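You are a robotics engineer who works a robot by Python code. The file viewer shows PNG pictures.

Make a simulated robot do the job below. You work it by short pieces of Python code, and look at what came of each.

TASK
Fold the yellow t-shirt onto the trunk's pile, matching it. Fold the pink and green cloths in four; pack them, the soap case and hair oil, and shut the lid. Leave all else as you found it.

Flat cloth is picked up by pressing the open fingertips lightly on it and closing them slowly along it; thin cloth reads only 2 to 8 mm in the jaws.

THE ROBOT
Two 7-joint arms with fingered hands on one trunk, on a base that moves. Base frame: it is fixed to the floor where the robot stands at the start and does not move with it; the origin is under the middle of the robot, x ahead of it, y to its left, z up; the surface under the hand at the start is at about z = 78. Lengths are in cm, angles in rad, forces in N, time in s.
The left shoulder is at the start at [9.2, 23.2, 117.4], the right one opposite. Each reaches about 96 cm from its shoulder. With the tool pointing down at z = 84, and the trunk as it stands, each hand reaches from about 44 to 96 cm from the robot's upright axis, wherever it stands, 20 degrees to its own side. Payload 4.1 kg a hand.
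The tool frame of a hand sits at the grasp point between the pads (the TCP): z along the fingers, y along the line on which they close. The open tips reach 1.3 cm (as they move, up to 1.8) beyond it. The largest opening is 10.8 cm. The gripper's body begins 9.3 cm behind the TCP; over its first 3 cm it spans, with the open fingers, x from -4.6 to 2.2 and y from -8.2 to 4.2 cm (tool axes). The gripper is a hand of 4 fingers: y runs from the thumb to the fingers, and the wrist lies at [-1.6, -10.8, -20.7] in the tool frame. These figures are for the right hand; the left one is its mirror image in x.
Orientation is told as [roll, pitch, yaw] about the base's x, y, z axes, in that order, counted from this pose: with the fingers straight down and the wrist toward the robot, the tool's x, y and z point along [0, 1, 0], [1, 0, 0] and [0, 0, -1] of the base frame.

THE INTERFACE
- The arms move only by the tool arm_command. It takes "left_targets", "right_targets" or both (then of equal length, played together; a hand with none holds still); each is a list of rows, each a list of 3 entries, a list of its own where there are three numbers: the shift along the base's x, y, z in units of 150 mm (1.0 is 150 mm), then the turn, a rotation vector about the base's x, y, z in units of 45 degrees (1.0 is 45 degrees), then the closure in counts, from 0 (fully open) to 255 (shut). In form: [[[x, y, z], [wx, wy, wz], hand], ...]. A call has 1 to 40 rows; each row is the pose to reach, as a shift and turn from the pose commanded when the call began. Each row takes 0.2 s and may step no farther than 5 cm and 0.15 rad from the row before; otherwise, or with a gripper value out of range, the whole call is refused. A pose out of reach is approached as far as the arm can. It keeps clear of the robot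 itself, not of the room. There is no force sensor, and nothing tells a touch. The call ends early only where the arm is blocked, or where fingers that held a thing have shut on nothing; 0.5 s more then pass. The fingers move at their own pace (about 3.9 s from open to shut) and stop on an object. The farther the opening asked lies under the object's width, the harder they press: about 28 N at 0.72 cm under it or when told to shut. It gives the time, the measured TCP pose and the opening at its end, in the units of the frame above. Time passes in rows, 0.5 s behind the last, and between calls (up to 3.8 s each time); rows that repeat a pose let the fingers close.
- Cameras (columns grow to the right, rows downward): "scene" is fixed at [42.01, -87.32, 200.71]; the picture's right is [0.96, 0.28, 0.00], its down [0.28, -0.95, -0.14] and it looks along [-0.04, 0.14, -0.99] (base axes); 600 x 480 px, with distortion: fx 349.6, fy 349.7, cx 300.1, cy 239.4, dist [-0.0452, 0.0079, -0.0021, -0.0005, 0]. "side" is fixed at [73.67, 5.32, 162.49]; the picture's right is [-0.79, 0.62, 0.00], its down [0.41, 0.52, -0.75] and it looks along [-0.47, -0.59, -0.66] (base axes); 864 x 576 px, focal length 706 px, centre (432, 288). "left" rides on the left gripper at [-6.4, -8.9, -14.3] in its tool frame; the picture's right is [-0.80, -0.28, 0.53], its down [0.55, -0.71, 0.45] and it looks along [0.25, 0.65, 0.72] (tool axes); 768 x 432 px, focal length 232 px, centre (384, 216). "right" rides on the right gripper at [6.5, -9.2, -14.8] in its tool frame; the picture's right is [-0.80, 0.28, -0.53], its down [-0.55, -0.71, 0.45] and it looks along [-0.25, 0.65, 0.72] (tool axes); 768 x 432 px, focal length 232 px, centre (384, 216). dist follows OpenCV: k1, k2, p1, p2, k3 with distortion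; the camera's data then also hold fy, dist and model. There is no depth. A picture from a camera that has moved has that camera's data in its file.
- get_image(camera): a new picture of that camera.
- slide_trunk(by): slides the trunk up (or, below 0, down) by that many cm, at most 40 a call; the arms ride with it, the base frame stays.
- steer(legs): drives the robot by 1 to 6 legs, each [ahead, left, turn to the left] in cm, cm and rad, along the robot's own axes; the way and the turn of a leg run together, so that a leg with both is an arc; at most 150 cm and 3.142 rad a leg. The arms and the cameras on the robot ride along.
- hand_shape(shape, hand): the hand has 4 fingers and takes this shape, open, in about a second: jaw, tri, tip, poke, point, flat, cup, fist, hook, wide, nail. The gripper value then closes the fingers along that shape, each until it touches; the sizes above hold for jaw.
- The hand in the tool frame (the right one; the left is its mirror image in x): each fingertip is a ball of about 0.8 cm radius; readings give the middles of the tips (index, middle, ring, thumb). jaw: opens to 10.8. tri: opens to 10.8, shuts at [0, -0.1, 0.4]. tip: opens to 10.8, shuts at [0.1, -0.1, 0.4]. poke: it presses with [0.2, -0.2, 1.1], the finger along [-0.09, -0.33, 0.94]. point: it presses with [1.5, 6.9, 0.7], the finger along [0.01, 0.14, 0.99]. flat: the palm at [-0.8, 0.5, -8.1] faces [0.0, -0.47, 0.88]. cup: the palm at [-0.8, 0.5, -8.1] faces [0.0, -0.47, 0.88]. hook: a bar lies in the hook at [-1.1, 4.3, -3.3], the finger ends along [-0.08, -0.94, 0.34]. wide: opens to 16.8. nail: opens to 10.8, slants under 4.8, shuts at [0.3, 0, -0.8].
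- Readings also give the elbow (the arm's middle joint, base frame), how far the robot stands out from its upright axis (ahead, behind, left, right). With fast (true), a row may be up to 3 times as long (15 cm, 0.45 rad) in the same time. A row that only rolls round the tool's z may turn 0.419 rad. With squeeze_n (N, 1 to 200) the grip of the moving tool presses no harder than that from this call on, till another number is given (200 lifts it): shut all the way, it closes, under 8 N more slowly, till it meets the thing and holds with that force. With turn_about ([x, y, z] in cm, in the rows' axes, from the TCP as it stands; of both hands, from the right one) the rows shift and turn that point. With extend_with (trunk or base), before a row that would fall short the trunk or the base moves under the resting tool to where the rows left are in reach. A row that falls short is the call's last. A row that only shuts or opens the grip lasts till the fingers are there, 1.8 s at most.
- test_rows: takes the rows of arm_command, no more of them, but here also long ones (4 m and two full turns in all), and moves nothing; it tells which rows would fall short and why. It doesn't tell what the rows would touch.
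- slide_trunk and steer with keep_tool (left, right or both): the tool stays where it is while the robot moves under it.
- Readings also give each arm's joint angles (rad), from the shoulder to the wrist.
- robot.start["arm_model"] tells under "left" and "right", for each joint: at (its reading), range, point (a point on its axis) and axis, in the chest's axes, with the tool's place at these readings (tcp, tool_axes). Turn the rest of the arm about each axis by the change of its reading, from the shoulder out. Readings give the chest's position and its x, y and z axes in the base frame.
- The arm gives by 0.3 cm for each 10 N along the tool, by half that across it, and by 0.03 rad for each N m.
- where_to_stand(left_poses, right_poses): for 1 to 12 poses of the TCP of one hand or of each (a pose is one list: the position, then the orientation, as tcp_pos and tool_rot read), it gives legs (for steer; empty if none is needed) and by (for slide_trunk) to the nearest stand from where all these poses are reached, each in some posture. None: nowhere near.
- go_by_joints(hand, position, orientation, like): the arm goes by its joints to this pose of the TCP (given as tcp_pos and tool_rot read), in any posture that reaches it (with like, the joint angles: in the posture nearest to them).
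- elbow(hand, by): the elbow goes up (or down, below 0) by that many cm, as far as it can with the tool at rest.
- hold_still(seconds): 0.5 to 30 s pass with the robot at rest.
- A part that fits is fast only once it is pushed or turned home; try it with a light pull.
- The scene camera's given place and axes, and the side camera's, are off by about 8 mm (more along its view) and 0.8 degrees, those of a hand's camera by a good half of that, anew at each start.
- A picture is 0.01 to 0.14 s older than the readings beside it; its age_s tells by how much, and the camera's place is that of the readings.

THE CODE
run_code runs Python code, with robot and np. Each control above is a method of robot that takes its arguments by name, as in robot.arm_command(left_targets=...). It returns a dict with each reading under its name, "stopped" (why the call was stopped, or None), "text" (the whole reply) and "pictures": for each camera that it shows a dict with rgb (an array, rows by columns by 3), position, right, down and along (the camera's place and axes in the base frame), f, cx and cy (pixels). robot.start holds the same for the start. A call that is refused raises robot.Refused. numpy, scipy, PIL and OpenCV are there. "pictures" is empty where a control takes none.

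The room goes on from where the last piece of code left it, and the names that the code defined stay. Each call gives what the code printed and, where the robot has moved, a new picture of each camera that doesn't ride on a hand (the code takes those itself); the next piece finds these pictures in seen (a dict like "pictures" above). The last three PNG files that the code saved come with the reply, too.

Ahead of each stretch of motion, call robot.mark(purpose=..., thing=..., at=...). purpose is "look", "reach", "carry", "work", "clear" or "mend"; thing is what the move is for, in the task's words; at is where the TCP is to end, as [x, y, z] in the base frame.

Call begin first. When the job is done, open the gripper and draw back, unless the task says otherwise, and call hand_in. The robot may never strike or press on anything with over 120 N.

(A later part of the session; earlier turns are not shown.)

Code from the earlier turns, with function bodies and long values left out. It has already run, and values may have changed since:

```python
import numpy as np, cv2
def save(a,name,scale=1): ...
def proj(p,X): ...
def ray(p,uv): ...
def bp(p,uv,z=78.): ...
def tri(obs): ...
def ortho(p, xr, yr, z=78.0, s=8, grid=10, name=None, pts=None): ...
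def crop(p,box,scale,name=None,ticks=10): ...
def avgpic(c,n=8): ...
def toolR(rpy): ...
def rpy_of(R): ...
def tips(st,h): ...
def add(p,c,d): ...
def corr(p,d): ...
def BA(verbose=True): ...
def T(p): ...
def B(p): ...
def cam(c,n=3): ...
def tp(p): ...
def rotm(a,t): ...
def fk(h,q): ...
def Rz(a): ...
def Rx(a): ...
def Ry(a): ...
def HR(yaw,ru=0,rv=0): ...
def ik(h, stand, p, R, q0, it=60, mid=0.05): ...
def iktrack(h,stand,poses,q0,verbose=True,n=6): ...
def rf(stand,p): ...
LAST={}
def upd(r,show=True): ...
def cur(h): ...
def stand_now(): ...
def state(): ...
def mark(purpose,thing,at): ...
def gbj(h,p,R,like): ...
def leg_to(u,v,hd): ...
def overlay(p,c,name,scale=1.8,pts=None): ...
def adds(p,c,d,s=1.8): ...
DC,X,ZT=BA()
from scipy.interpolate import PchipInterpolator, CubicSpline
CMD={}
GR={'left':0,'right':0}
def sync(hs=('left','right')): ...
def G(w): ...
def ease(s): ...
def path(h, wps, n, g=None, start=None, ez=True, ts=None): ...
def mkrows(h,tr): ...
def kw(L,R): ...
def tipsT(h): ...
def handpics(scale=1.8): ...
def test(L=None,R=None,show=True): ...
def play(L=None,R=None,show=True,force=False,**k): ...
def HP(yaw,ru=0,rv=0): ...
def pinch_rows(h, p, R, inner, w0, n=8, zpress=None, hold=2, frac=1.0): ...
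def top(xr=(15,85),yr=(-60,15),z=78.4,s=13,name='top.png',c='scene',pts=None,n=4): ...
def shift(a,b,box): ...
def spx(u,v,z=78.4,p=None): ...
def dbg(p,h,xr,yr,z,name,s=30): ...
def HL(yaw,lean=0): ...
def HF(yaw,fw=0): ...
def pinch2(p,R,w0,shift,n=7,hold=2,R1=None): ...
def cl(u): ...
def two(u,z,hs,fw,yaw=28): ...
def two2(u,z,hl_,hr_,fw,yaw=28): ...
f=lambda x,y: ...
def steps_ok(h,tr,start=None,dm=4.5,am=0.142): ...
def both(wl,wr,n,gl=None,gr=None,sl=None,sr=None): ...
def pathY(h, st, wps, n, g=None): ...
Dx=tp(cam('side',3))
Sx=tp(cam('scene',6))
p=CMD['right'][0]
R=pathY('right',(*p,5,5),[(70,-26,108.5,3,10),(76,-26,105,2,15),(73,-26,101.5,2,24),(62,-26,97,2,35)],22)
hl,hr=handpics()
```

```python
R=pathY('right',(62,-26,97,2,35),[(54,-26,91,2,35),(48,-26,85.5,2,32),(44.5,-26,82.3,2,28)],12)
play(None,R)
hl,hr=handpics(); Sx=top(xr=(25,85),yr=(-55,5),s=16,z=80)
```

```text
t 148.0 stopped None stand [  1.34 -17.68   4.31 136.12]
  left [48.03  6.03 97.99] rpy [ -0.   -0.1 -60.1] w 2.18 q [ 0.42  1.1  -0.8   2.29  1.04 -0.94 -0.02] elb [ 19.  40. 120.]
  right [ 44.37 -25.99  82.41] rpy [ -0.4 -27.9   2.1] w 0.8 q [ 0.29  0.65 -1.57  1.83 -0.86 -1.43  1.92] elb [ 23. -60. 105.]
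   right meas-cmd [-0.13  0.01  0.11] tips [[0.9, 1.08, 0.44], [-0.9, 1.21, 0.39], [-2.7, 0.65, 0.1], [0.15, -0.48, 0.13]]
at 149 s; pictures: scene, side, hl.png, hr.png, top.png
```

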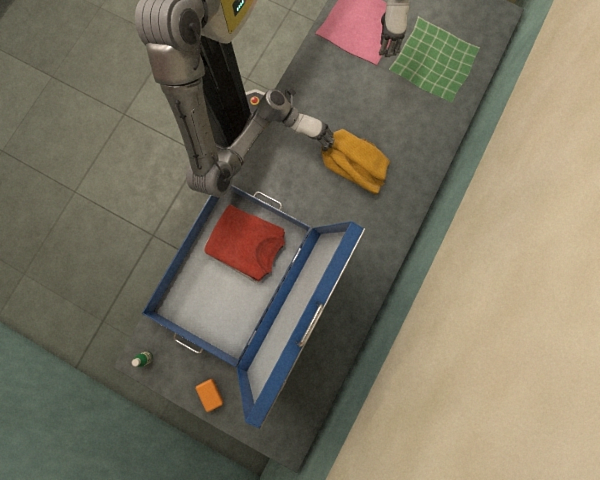

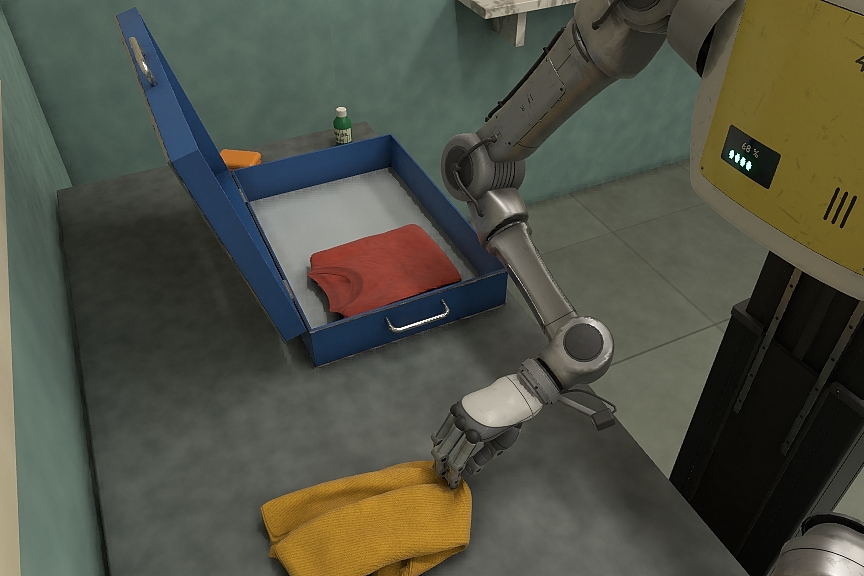

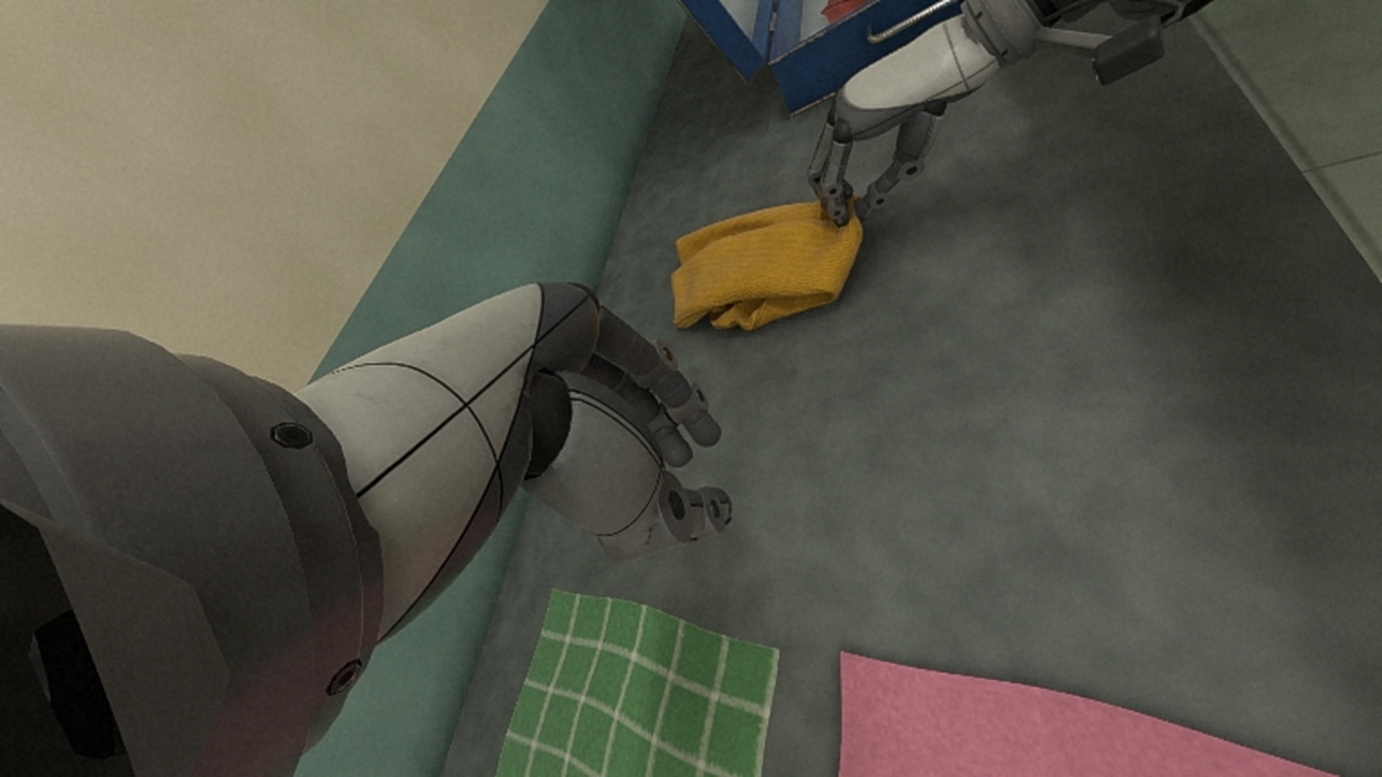

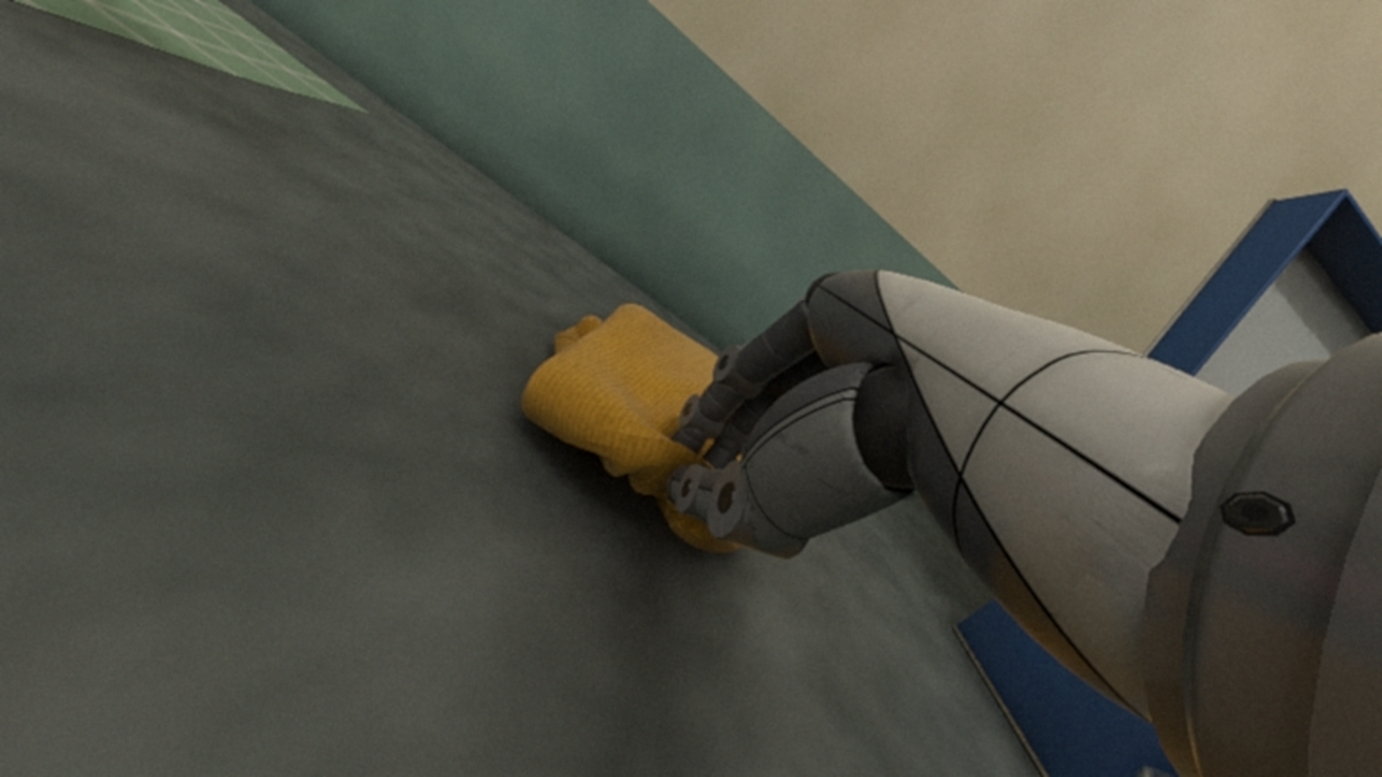

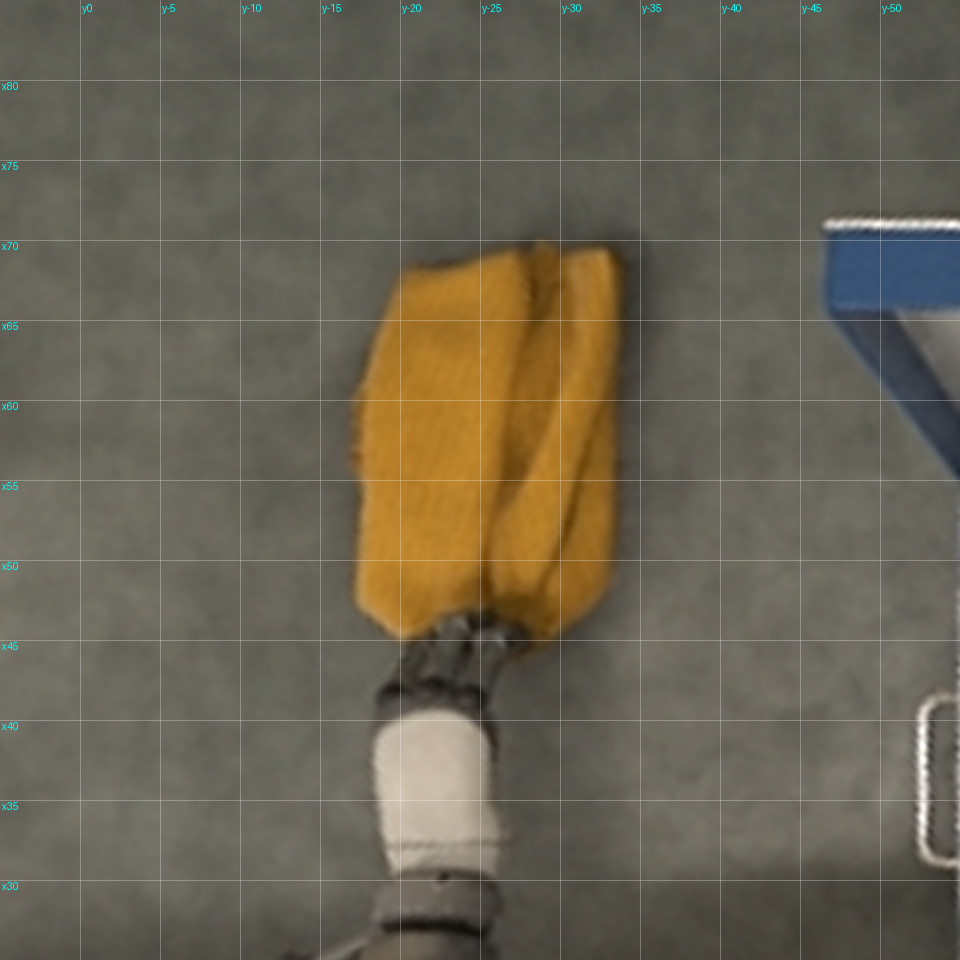

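```python
mark('mend','yellow t-shirt',(62,-38,90))
p,RR=CMD['right']
R=path('right',[(p+np.array((0,0,-.3)),RR)],3,G(3.0)); 
R+=pathY('right',(*R[-1][0],2,28),[(42.5,-26,86,4,24),(50,-34,91,45,5),(60,-38,91,70,0)],16,G(3.0))
L=path('left',[((60,-9,91),HL(-70,0))],len(R),G(3.0))
play(L,R)
hl,hr=handpics(); Sx=top(xr=(25,85),yr=(-55,5),s=16,z=80)
```

```text
t 154.5 stopped None stand [  1.34 -17.68   4.31 136.05]
  left [60.03 -9.02 91.05] rpy [ -0.1   0.3 -70. ] w 3.17 q [ 0.72  0.62 -1.    1.76  1.07 -0.97 -0.23] elb [ 33.  25. 114.]
  right [ 59.99 -37.98  91.09] rpy [-0.2  0.3 70.1] w 3.23 q [ 1.29  1.11 -2.15  1.73  0.16  0.11  1.07] elb [ 41. -66. 136.]
   left meas-cmd [ 0.03 -0.02  0.05] tips [[-0.88, 2.29, 0.38], [0.96, 2.32, 0.44], [2.71, 2.26, 0.03], [0.09, -2.3, 0.26]]
   right meas-cmd [-0.01  0.02  0.09] tips [[0.86, 2.31, 0.35], [-1.02, 2.27, 0.34], [-2.72, 2.27, 0.01], [-0.13, -2.46, 0.31]]
at 154 s; pictures: scene, side, hl.png, hr.png, top.png
```

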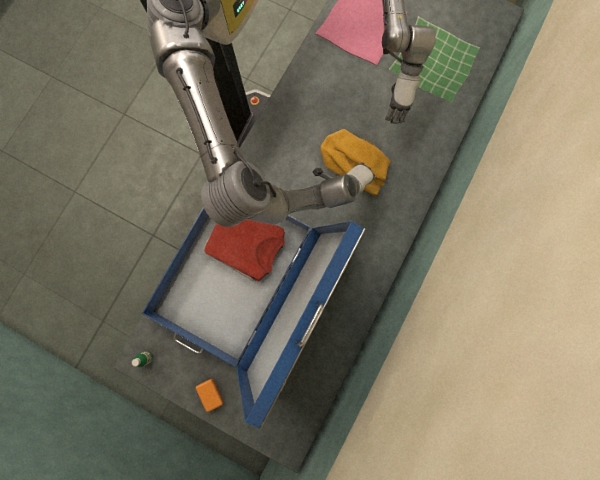

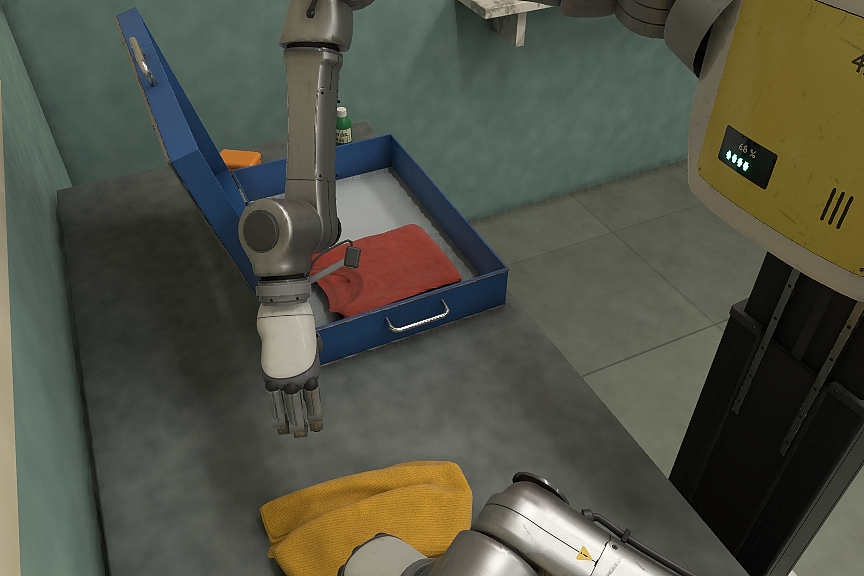

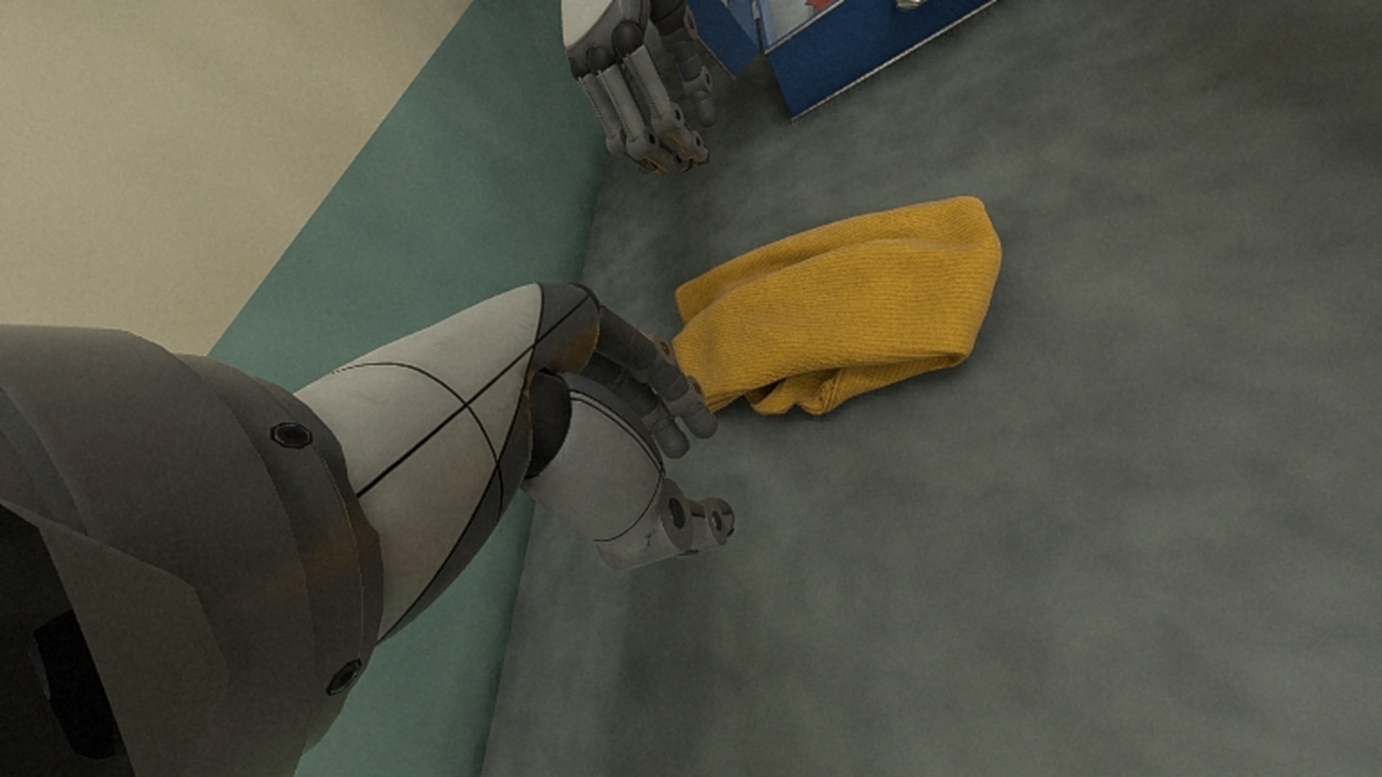

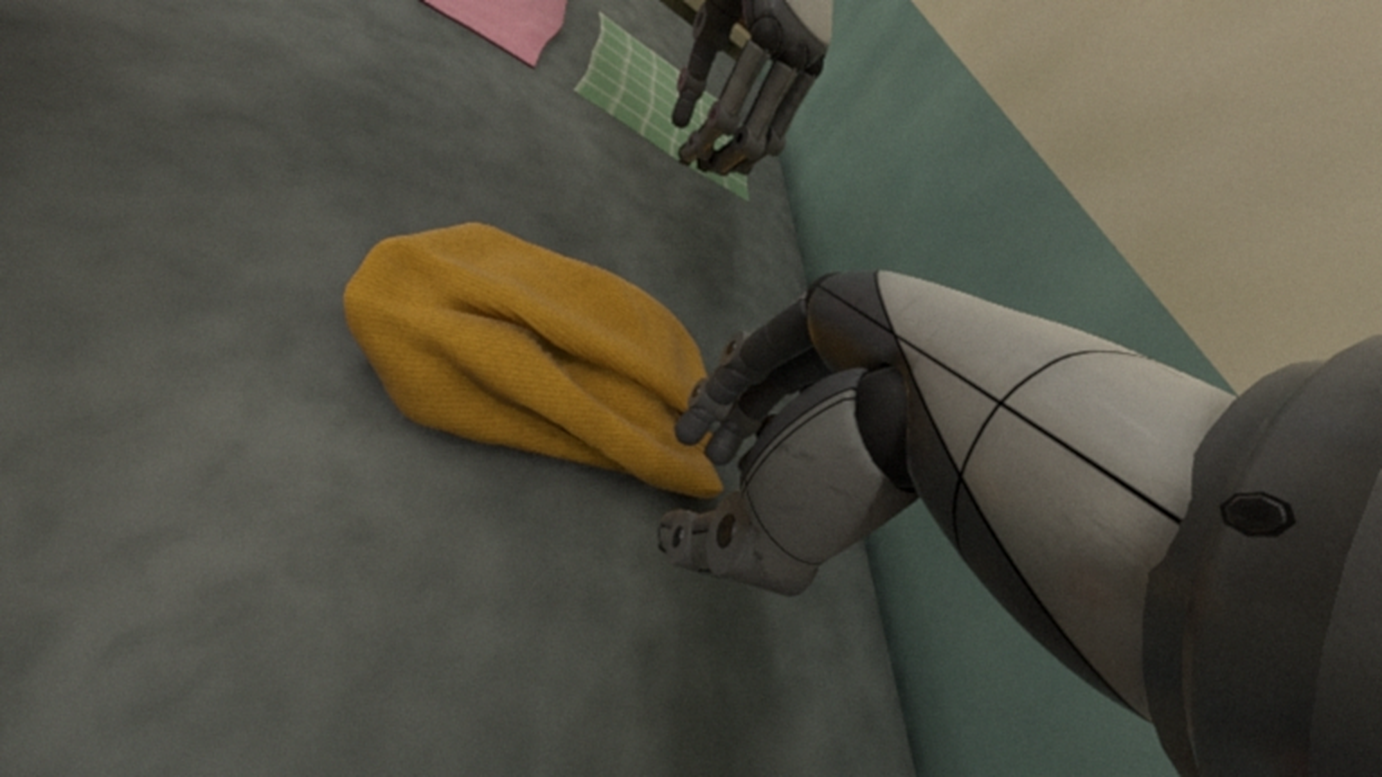

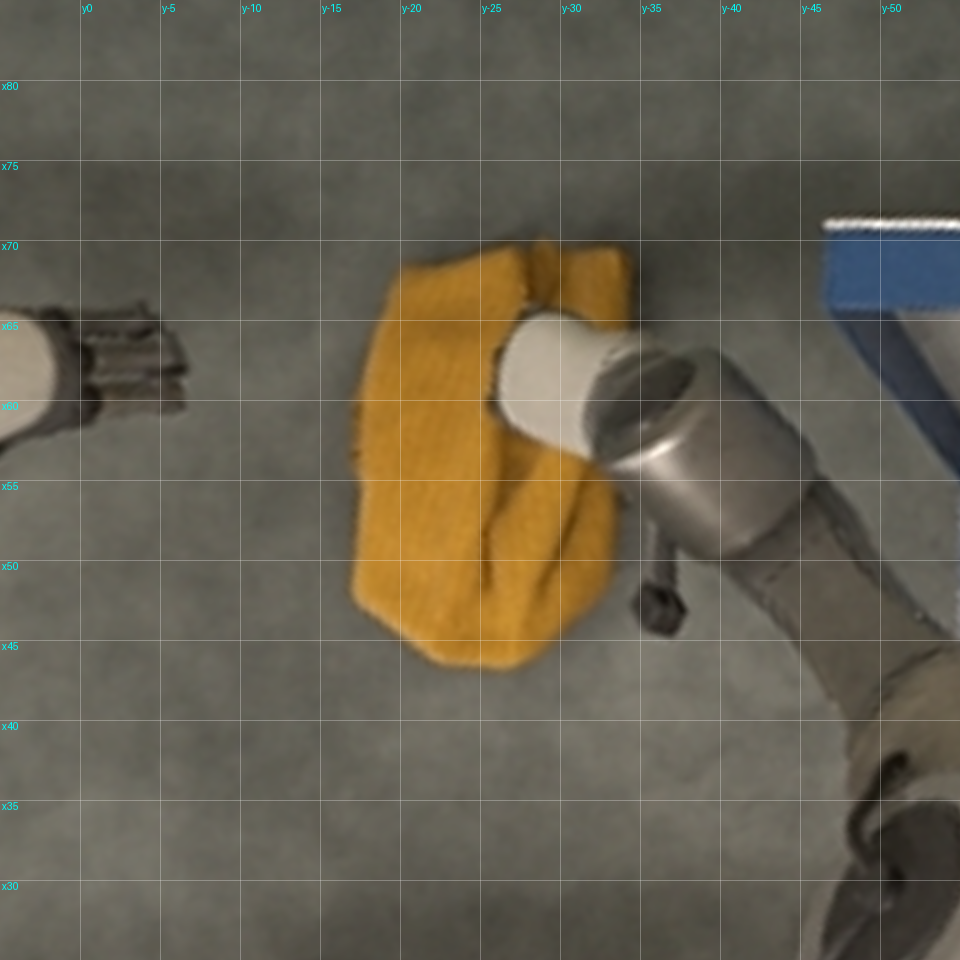

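```python
Dx=tp(cam('side',3))
crop(Dx,(240,440,490,576),5.5,'c1.png',20); crop(hl,(360,95,570,245),6.5,'c2.png',20); crop(hr,(180,110,420,290),5.8,'c3.png',20)
print('farR',tri([(Dx,(261,507)),(hl,f(676,292)),(hr,f(722,488))]))
print('farMid',tri([(Dx,(269,556)),(hl,f(672,342))]))
print('cornerL',tri([(hl,f(962,358)),(hr,f(470,224))]))
```

```text
farR (array([ 69.28, -33.74,  80.55]), [0.15770164534190687, 0.18044033256694944, 0.14160613270691233])
farMid (array([ 69.98, -27.45,  79.84]), [0.20357821898533607, 0.2035782189853228])
cornerL (array([ 47.67, -17.29,  80.25]), [0.0907611644827092, 0.09076116448269017])
at 154 s; pictures: c1.png, c2.png, c3.png
```

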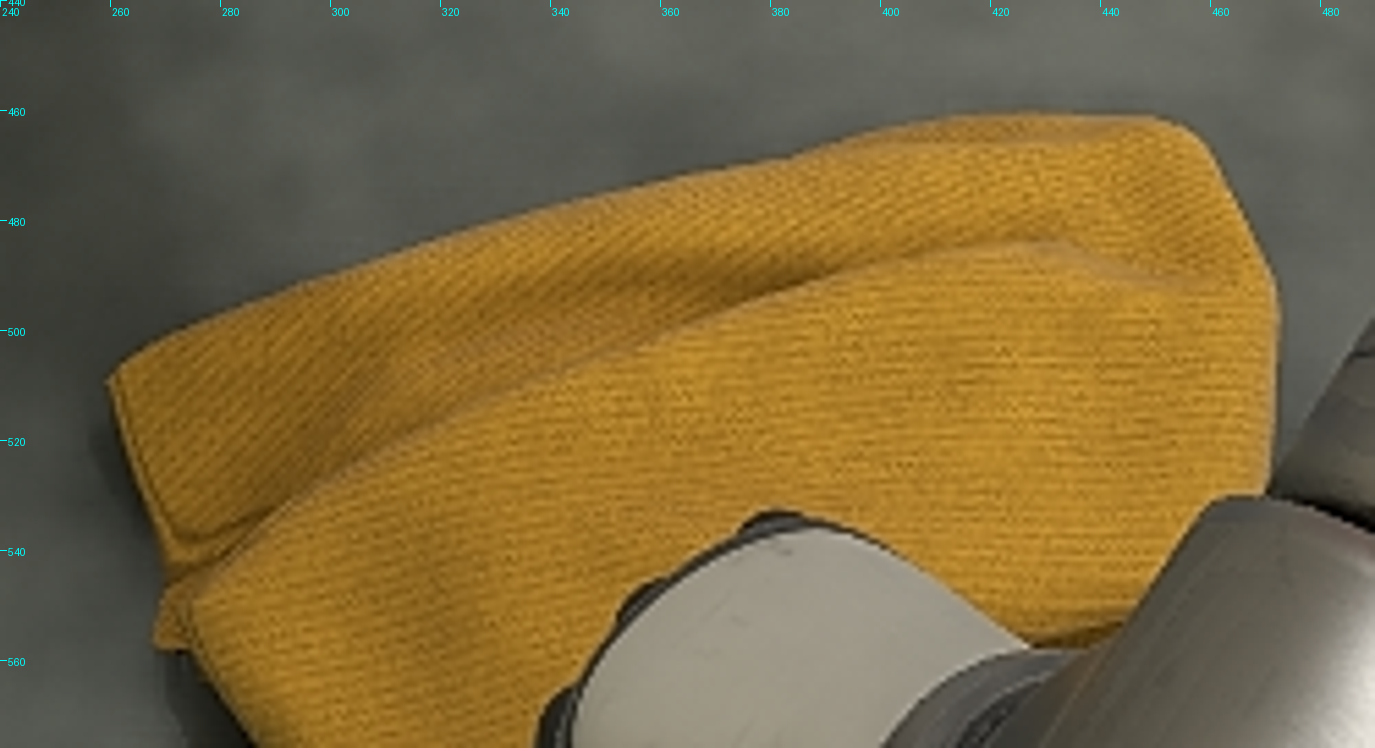

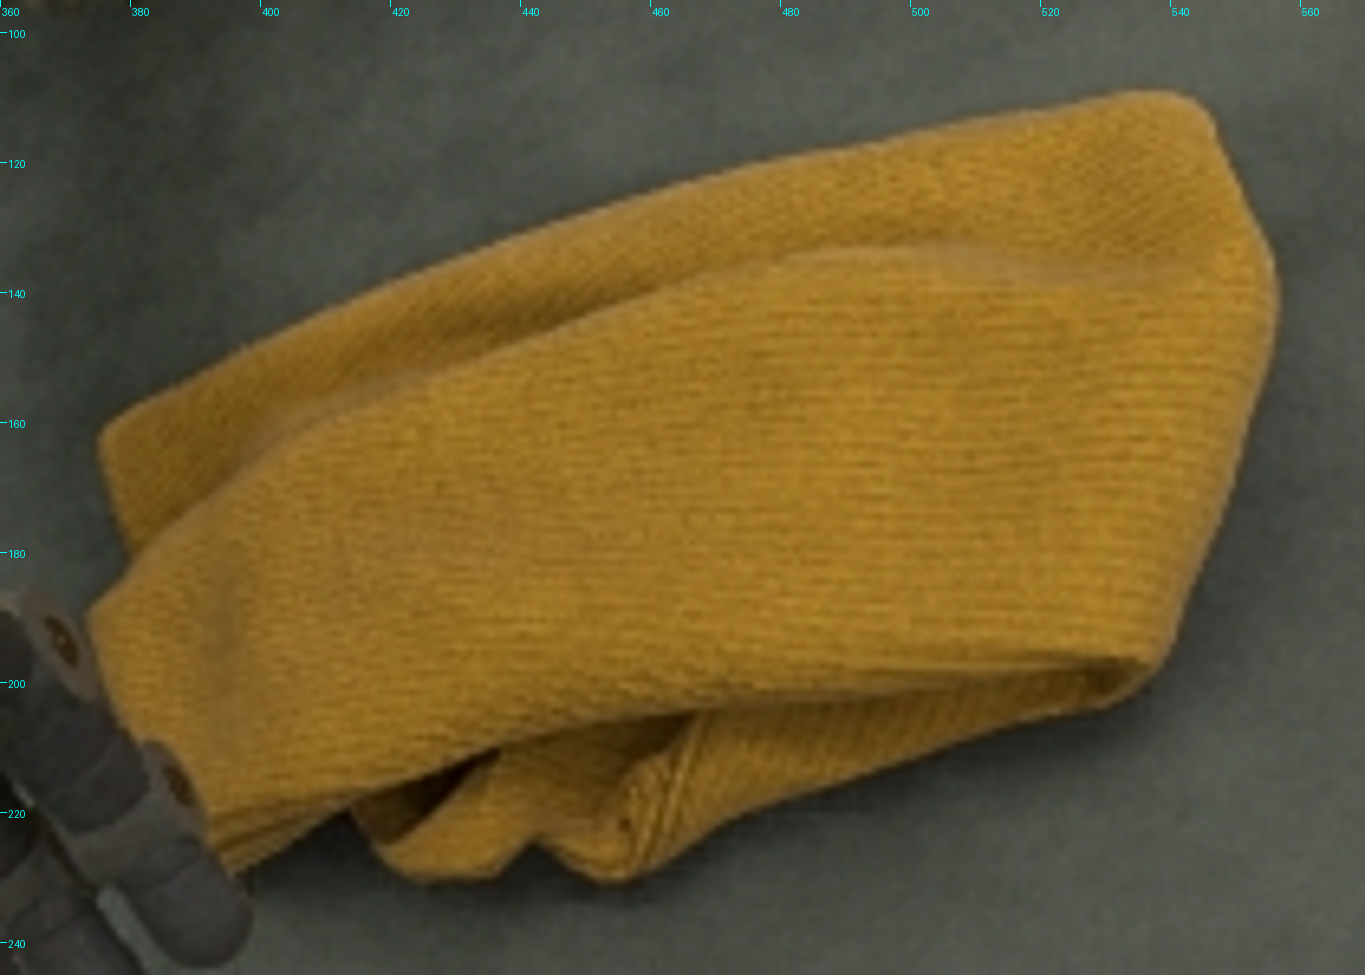

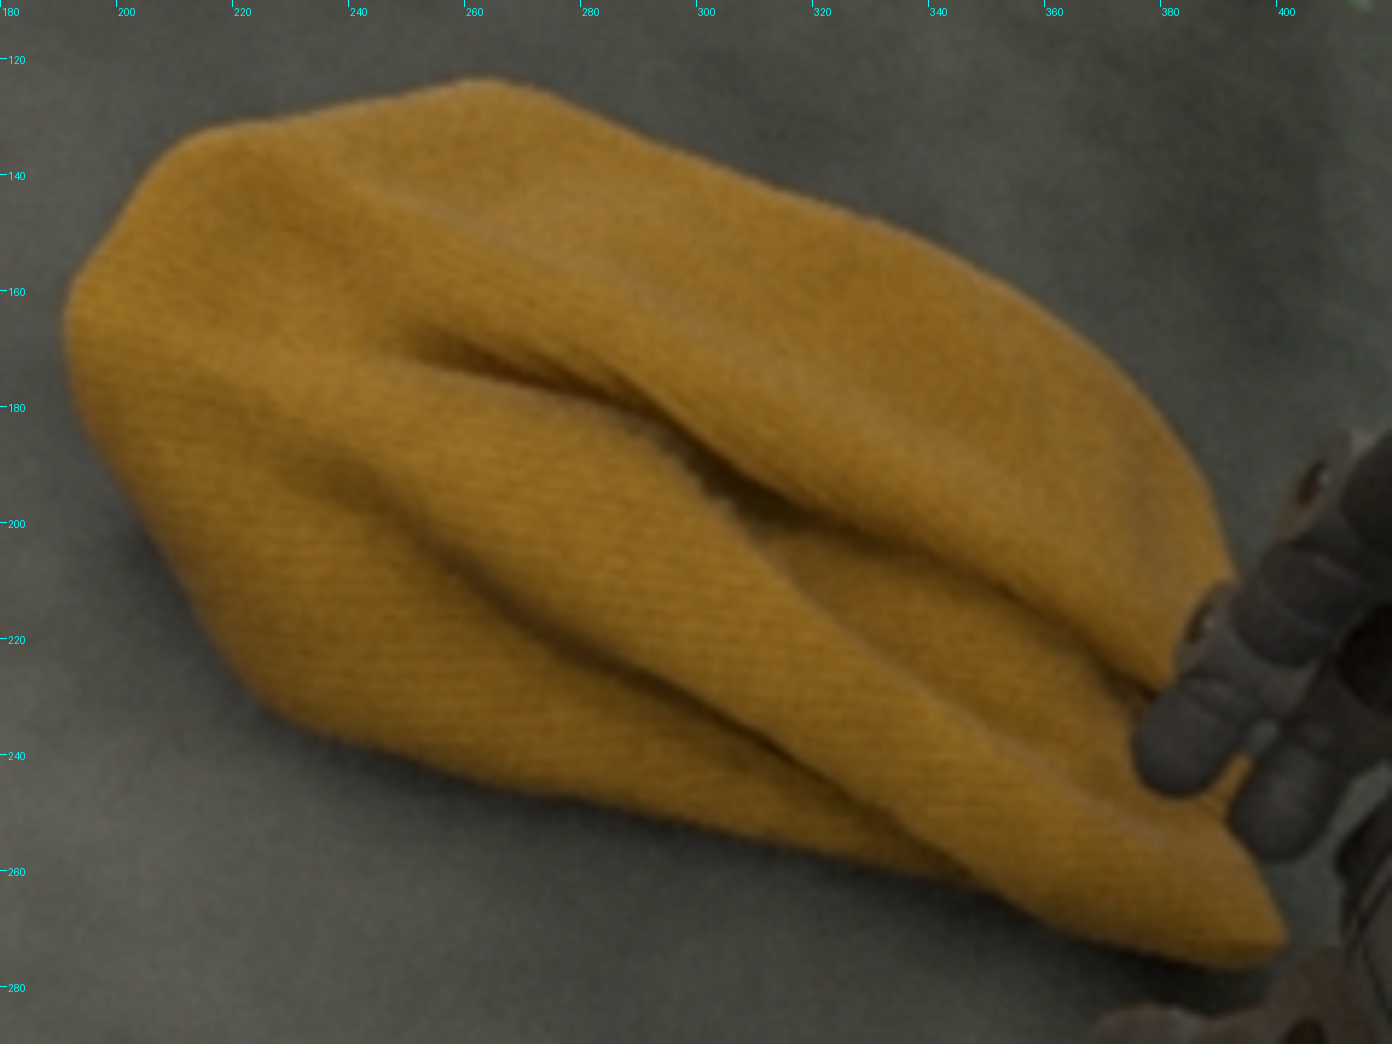

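```python
mark('mend','yellow t-shirt',(65.5,-31.8,80.6))
upd(robot.elbow(hand='right',by=-20)); sync()
RL=HL(-75,18); RR=HL(80,18)
L,R=both([((63,-20,87),HL(-75,12)),((64,-24,84.5),RL)],[((64.5,-34,87),HL(78,12)),((65.5,-32.5,84.5),RR)],10,G(0.6),G(0.6))
print(test(L,R))
```

```text
t 157.0 stopped None stand [  1.35 -17.67   4.31 136.08]
  left [60.03 -8.91 91.06] rpy [ -0.1   0.2 -69.9] w 3.17 q [ 0.72  0.62 -1.    1.76  1.07 -0.97 -0.23] elb [ 33.  25. 114.]
  right [ 59.96 -38.01  91.  ] rpy [ 0.2  0.2 70. ] w 3.23 q [ 0.48  0.92 -0.68  1.46 -1.61  0.95  2.22] elb [ 30. -67. 116.]
TEST: every row is in reach
True
at 157 s; pictures: scene, side
```

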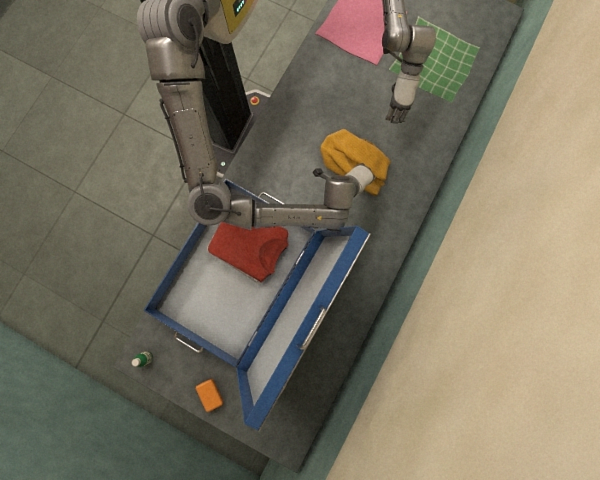

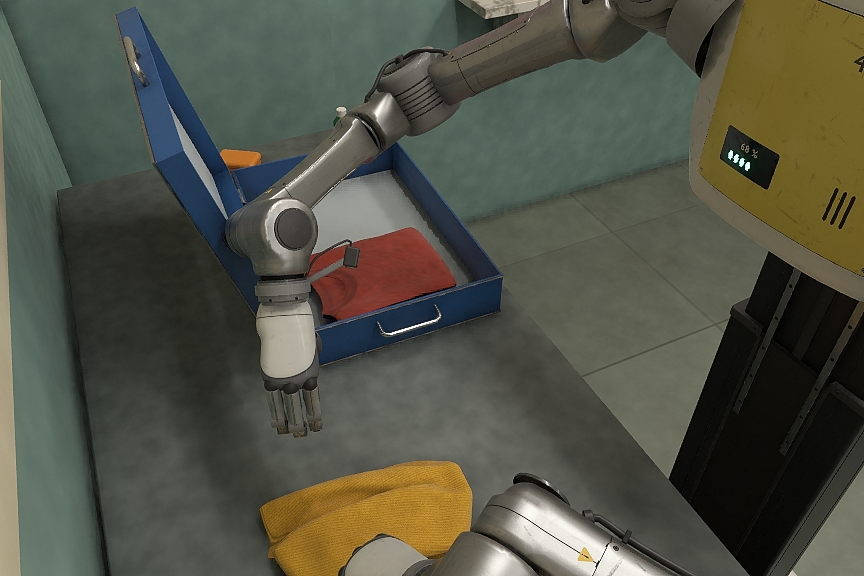

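```python
Sx=tp(cam('scene',6)); Dx=tp(cam('side',3))
ortho(Sx,(10,80),(-135,-40),z=86.3,s=14,grid=5,name='c1.png',pts=[T(X[k]) for k in('tFL','tBL','tFR','tBR')])
crop(Dx,(100,0,520,380),3.2,'c2.png',20); crop(Sx,(130,170,390,440),4.5,'c3.png',20)
s=stand_now(); q,e,pts=ik('right',s,*cur('right'),LAST['right_joint angles'],it=3); print(pts)
```

```text
[[  9.69 -33.89 136.17]
 [ 11.24 -41.09 136.42]
 [ 16.29 -49.46 130.39]
 [ 30.64 -67.18 115.96]
 [ 40.8  -64.65 112.52]
 [ 57.88 -48.71 111.72]
 [ 58.99 -45.61 107.32]]
at 157 s; pictures: c1.png, c2.png, c3.png
```

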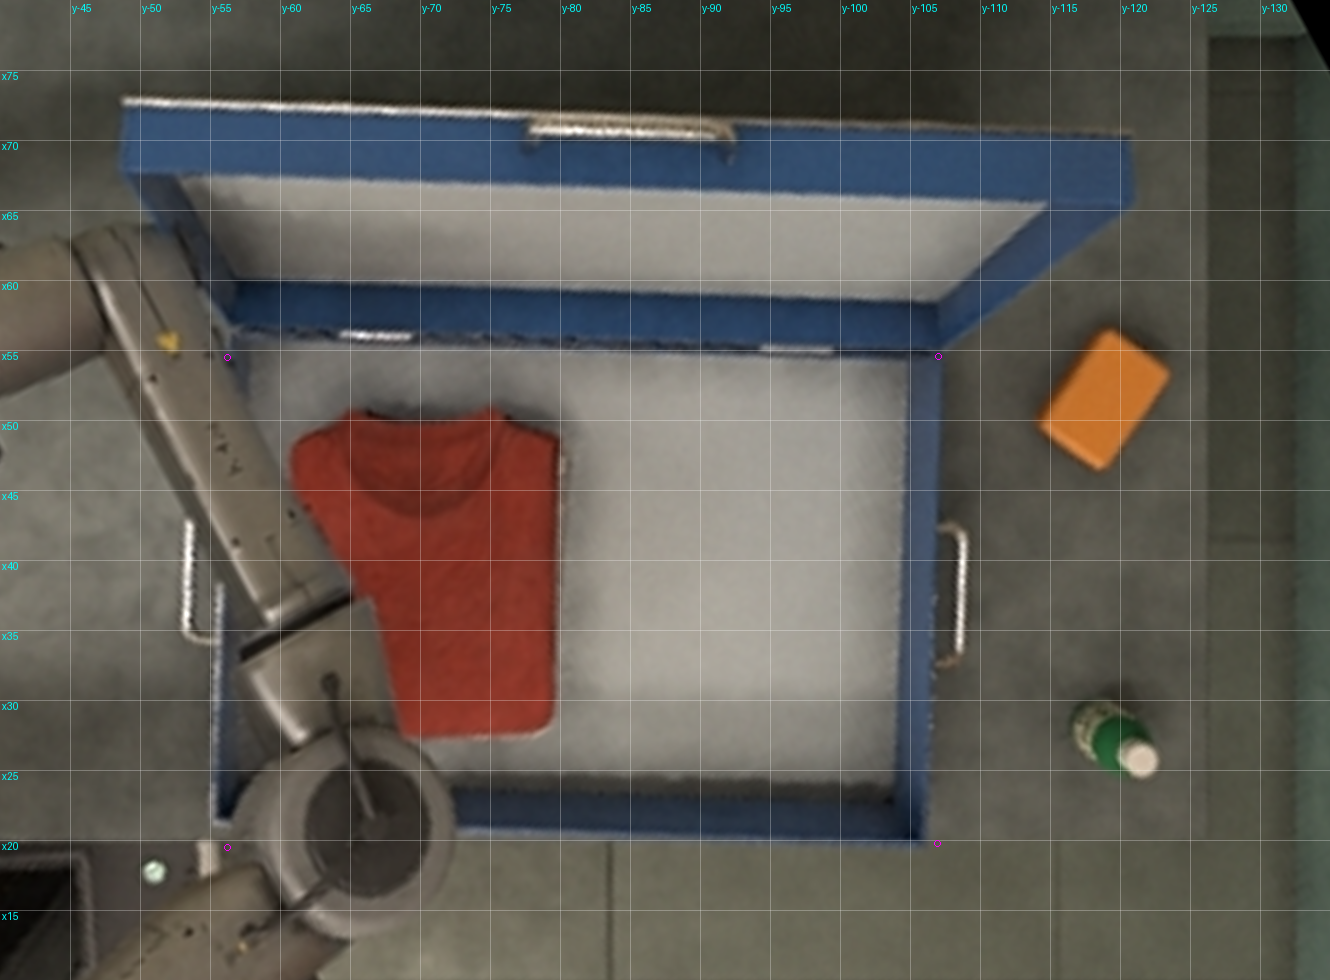

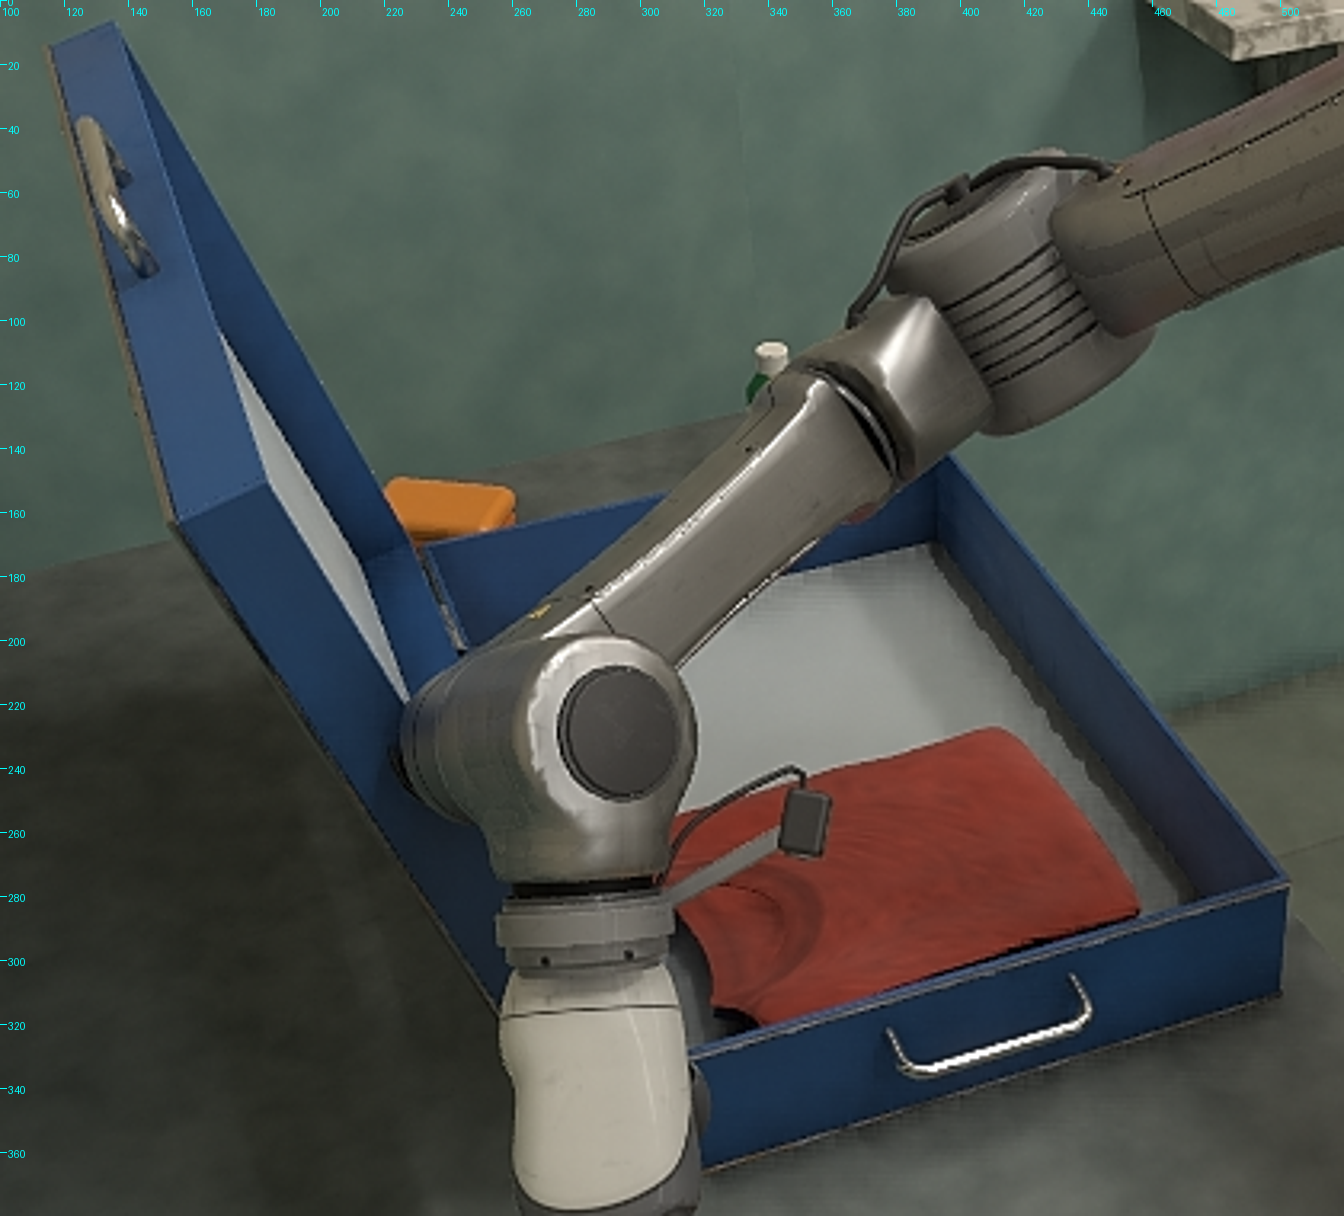

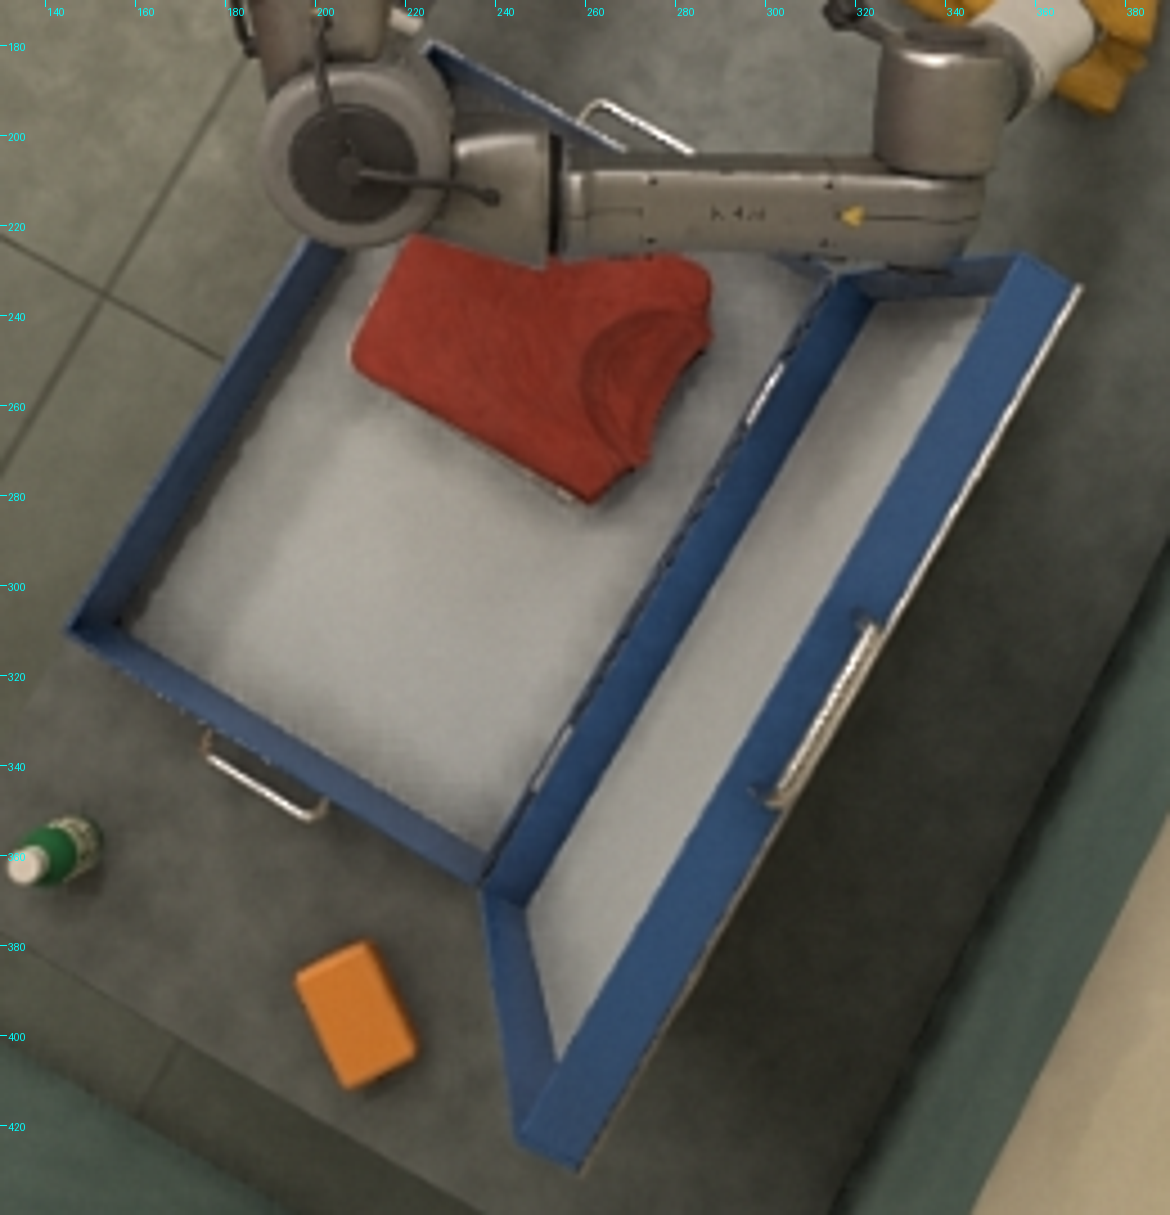

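```python
TK=dict(c=np.array([38.1,-81.15]),a=-2.0,lid=105.4)   # centre, yaw, lid angle
def tk(p):  # trunk axes (origin: centre at table level z) -> table axes
    p=np.array(p,float); return Rz(TK['a'])@p+np.r_[TK['c'],0]
def boxes():
    Rk=Rz(TK['a']); Bx={}
    Bx['table']=(np.array([53,-32.6,76]),np.eye(3),np.array([36,97.3,2.]))
    Bx['wall']=(np.array([100,-32.6,120]),np.eye(3),np.array([10.5,150,100.]))
    Bx['endwall']=(np.array([0,-150,120]),np.eye(3),np.array([150,10,120.]))
    for n,c,hs in(('front',(-17.4,0,82.15),(.25,25.4,4.2)),('back',(17.4,0,82.15),(.25,25.4,4.2)),('tleft',(0,25.2,82.15),(17.6,.25,4.2)),('tright',(0,-25.2,82.15),(17.6,.25,4.2))):
        Bx[n]=(tk(c),Rk,np.array(hs))
    if TK['lid'] is not None:
        Rl=Rk@Ry(TK['lid']); Bx['lid']=(tk((17.6,0,86.3))+Rl@np.array((-17.7,0,1.9)),Rl,np.array((17.7,25.5,1.9)))
    return Bx
def sdbox(P,b):
    q=np.abs((P-b[0])@b[1])-b[2]; return np.linalg.norm(np.maximum(q,0),axis=1)+np.minimum(q.max(1),0)
def spheres(h,stand,q,w=3):
    C=Rz(stand[2]); c=np.array([stand[0],stand[1],stand[3]])+C@np.array([.5,-.47,0])
    t,R,pts,axs=fk(h,q); t=C@t+c; R=C@R; pts=pts@C.T+c; axs=axs@C.T
    fe=pts[4]+axs[4]*((pts[5]-pts[4])@axs[4]); m=1 if h=='right' else -1
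    tl=lambda x,y,z:t+R@np.array((m*x,y,z)); out=[]
    def cap(n,a,b,r,k=6):
        for s in np.linspace(0,1,k): out.append((n,a*(1-s)+b*s,r))
    cap('upper',pts[1],pts[3],5.5); cap('elbow',pts[3]-axs[3]*2,pts[3]+axs[3]*2,7,2); cap('fore',pts[4],fe,4.6,8); cap('wrist',fe,pts[5],5.6,3)
    cap('palm',pts[5],tl(-1.2,-1,-10),4.2); cap('cam',tl(6.5,-9.2,-14.8),tl(6.5,-9.2,-15.5),2.4,1)
    cap('thumb',tl(-.5,-w/2-3.2,-7),tl(0,-w/2-1.2,-2),1.5,4)
    for x in(1,-3): cap('finger',tl(x,2.6,-8),tl(x,w/2+2.2,-3),1.3,4)
    return out
def clear(h,stand,q,w=3,skip=()):
    S=spheres(h,stand,q,w); P=np.array([s[1] for s in S]); r=np.array([s[2] for s in S]); best=(99,'','')
    for n,b in boxes().items():
        d=sdbox(P,b)-r
        for i in np.argsort(d):
            if (S[i][0],n) in skip or n in skip or (n=='table' and S[i][0] in('thumb','finger')): continue
            if d[i]<best[0]: best=(round(float(d[i]),1),S[i][0],n)
            break
    return best
def check(L=None,R=None,stand=None,qs=None,skip=(),show=True):
    stand=stand or stand_now(); res={}
    for h,tr in(('left',L),('right',R)):
        if not tr: continue
        worst=(99,); 
        for mid in(0,0.01):
            q=np.array(qs[h] if qs else LAST[h+'_joint angles']); m6=9
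            for i,(p,Rr,g) in enumerate(tr):
                q,e,pts=ik(h,stand,p,Rr,q,it=25,mid=mid); c=clear(h,stand,q,10.8*(1-g/255),skip)+(i,); m6=min(m6,abs(q[5]))
                if c[0]<worst[0]: worst=c
        res[h]=(worst,q)
        if show: print(' check',h,worst,'min|q6| %.2f'%m6,'end q',q,'elb',pts[3].round(0),'err %.1f'%e)
    return res
print(clear('right',stand_now(),LAST['right_joint angles']))
_,R=both(None,[((56,-33,92),HL(66,0)),((52,-27,94),HL(62,0))],8,None,G(0.6))
check(None,R)
s=stand_now(); qg,e,pts=ik('right',s,(62,-30,91),HL(35,0),[.5,.6,-.8,1.7,.7,-1.1,.3],200); print(qg,pts[3],clear('right',s,qg))
```

```text
(-2.0, 'wrist', 'lid')
 check right (-1.2, 'wrist', 'lid', 0) min|q6| 0.89 end q [ 0.49  0.85 -0.73  1.86 -2.05  0.97  2.93] elb [ 31. -66. 115.] err 0.0
[ 0.4   0.66 -0.75  1.91  0.5  -1.09  0.43] [ 29.04 -60.43 108.41] (14.0, 'elbow', 'tleft')
at 157 s; pictures: none, as the robot has not moved
```

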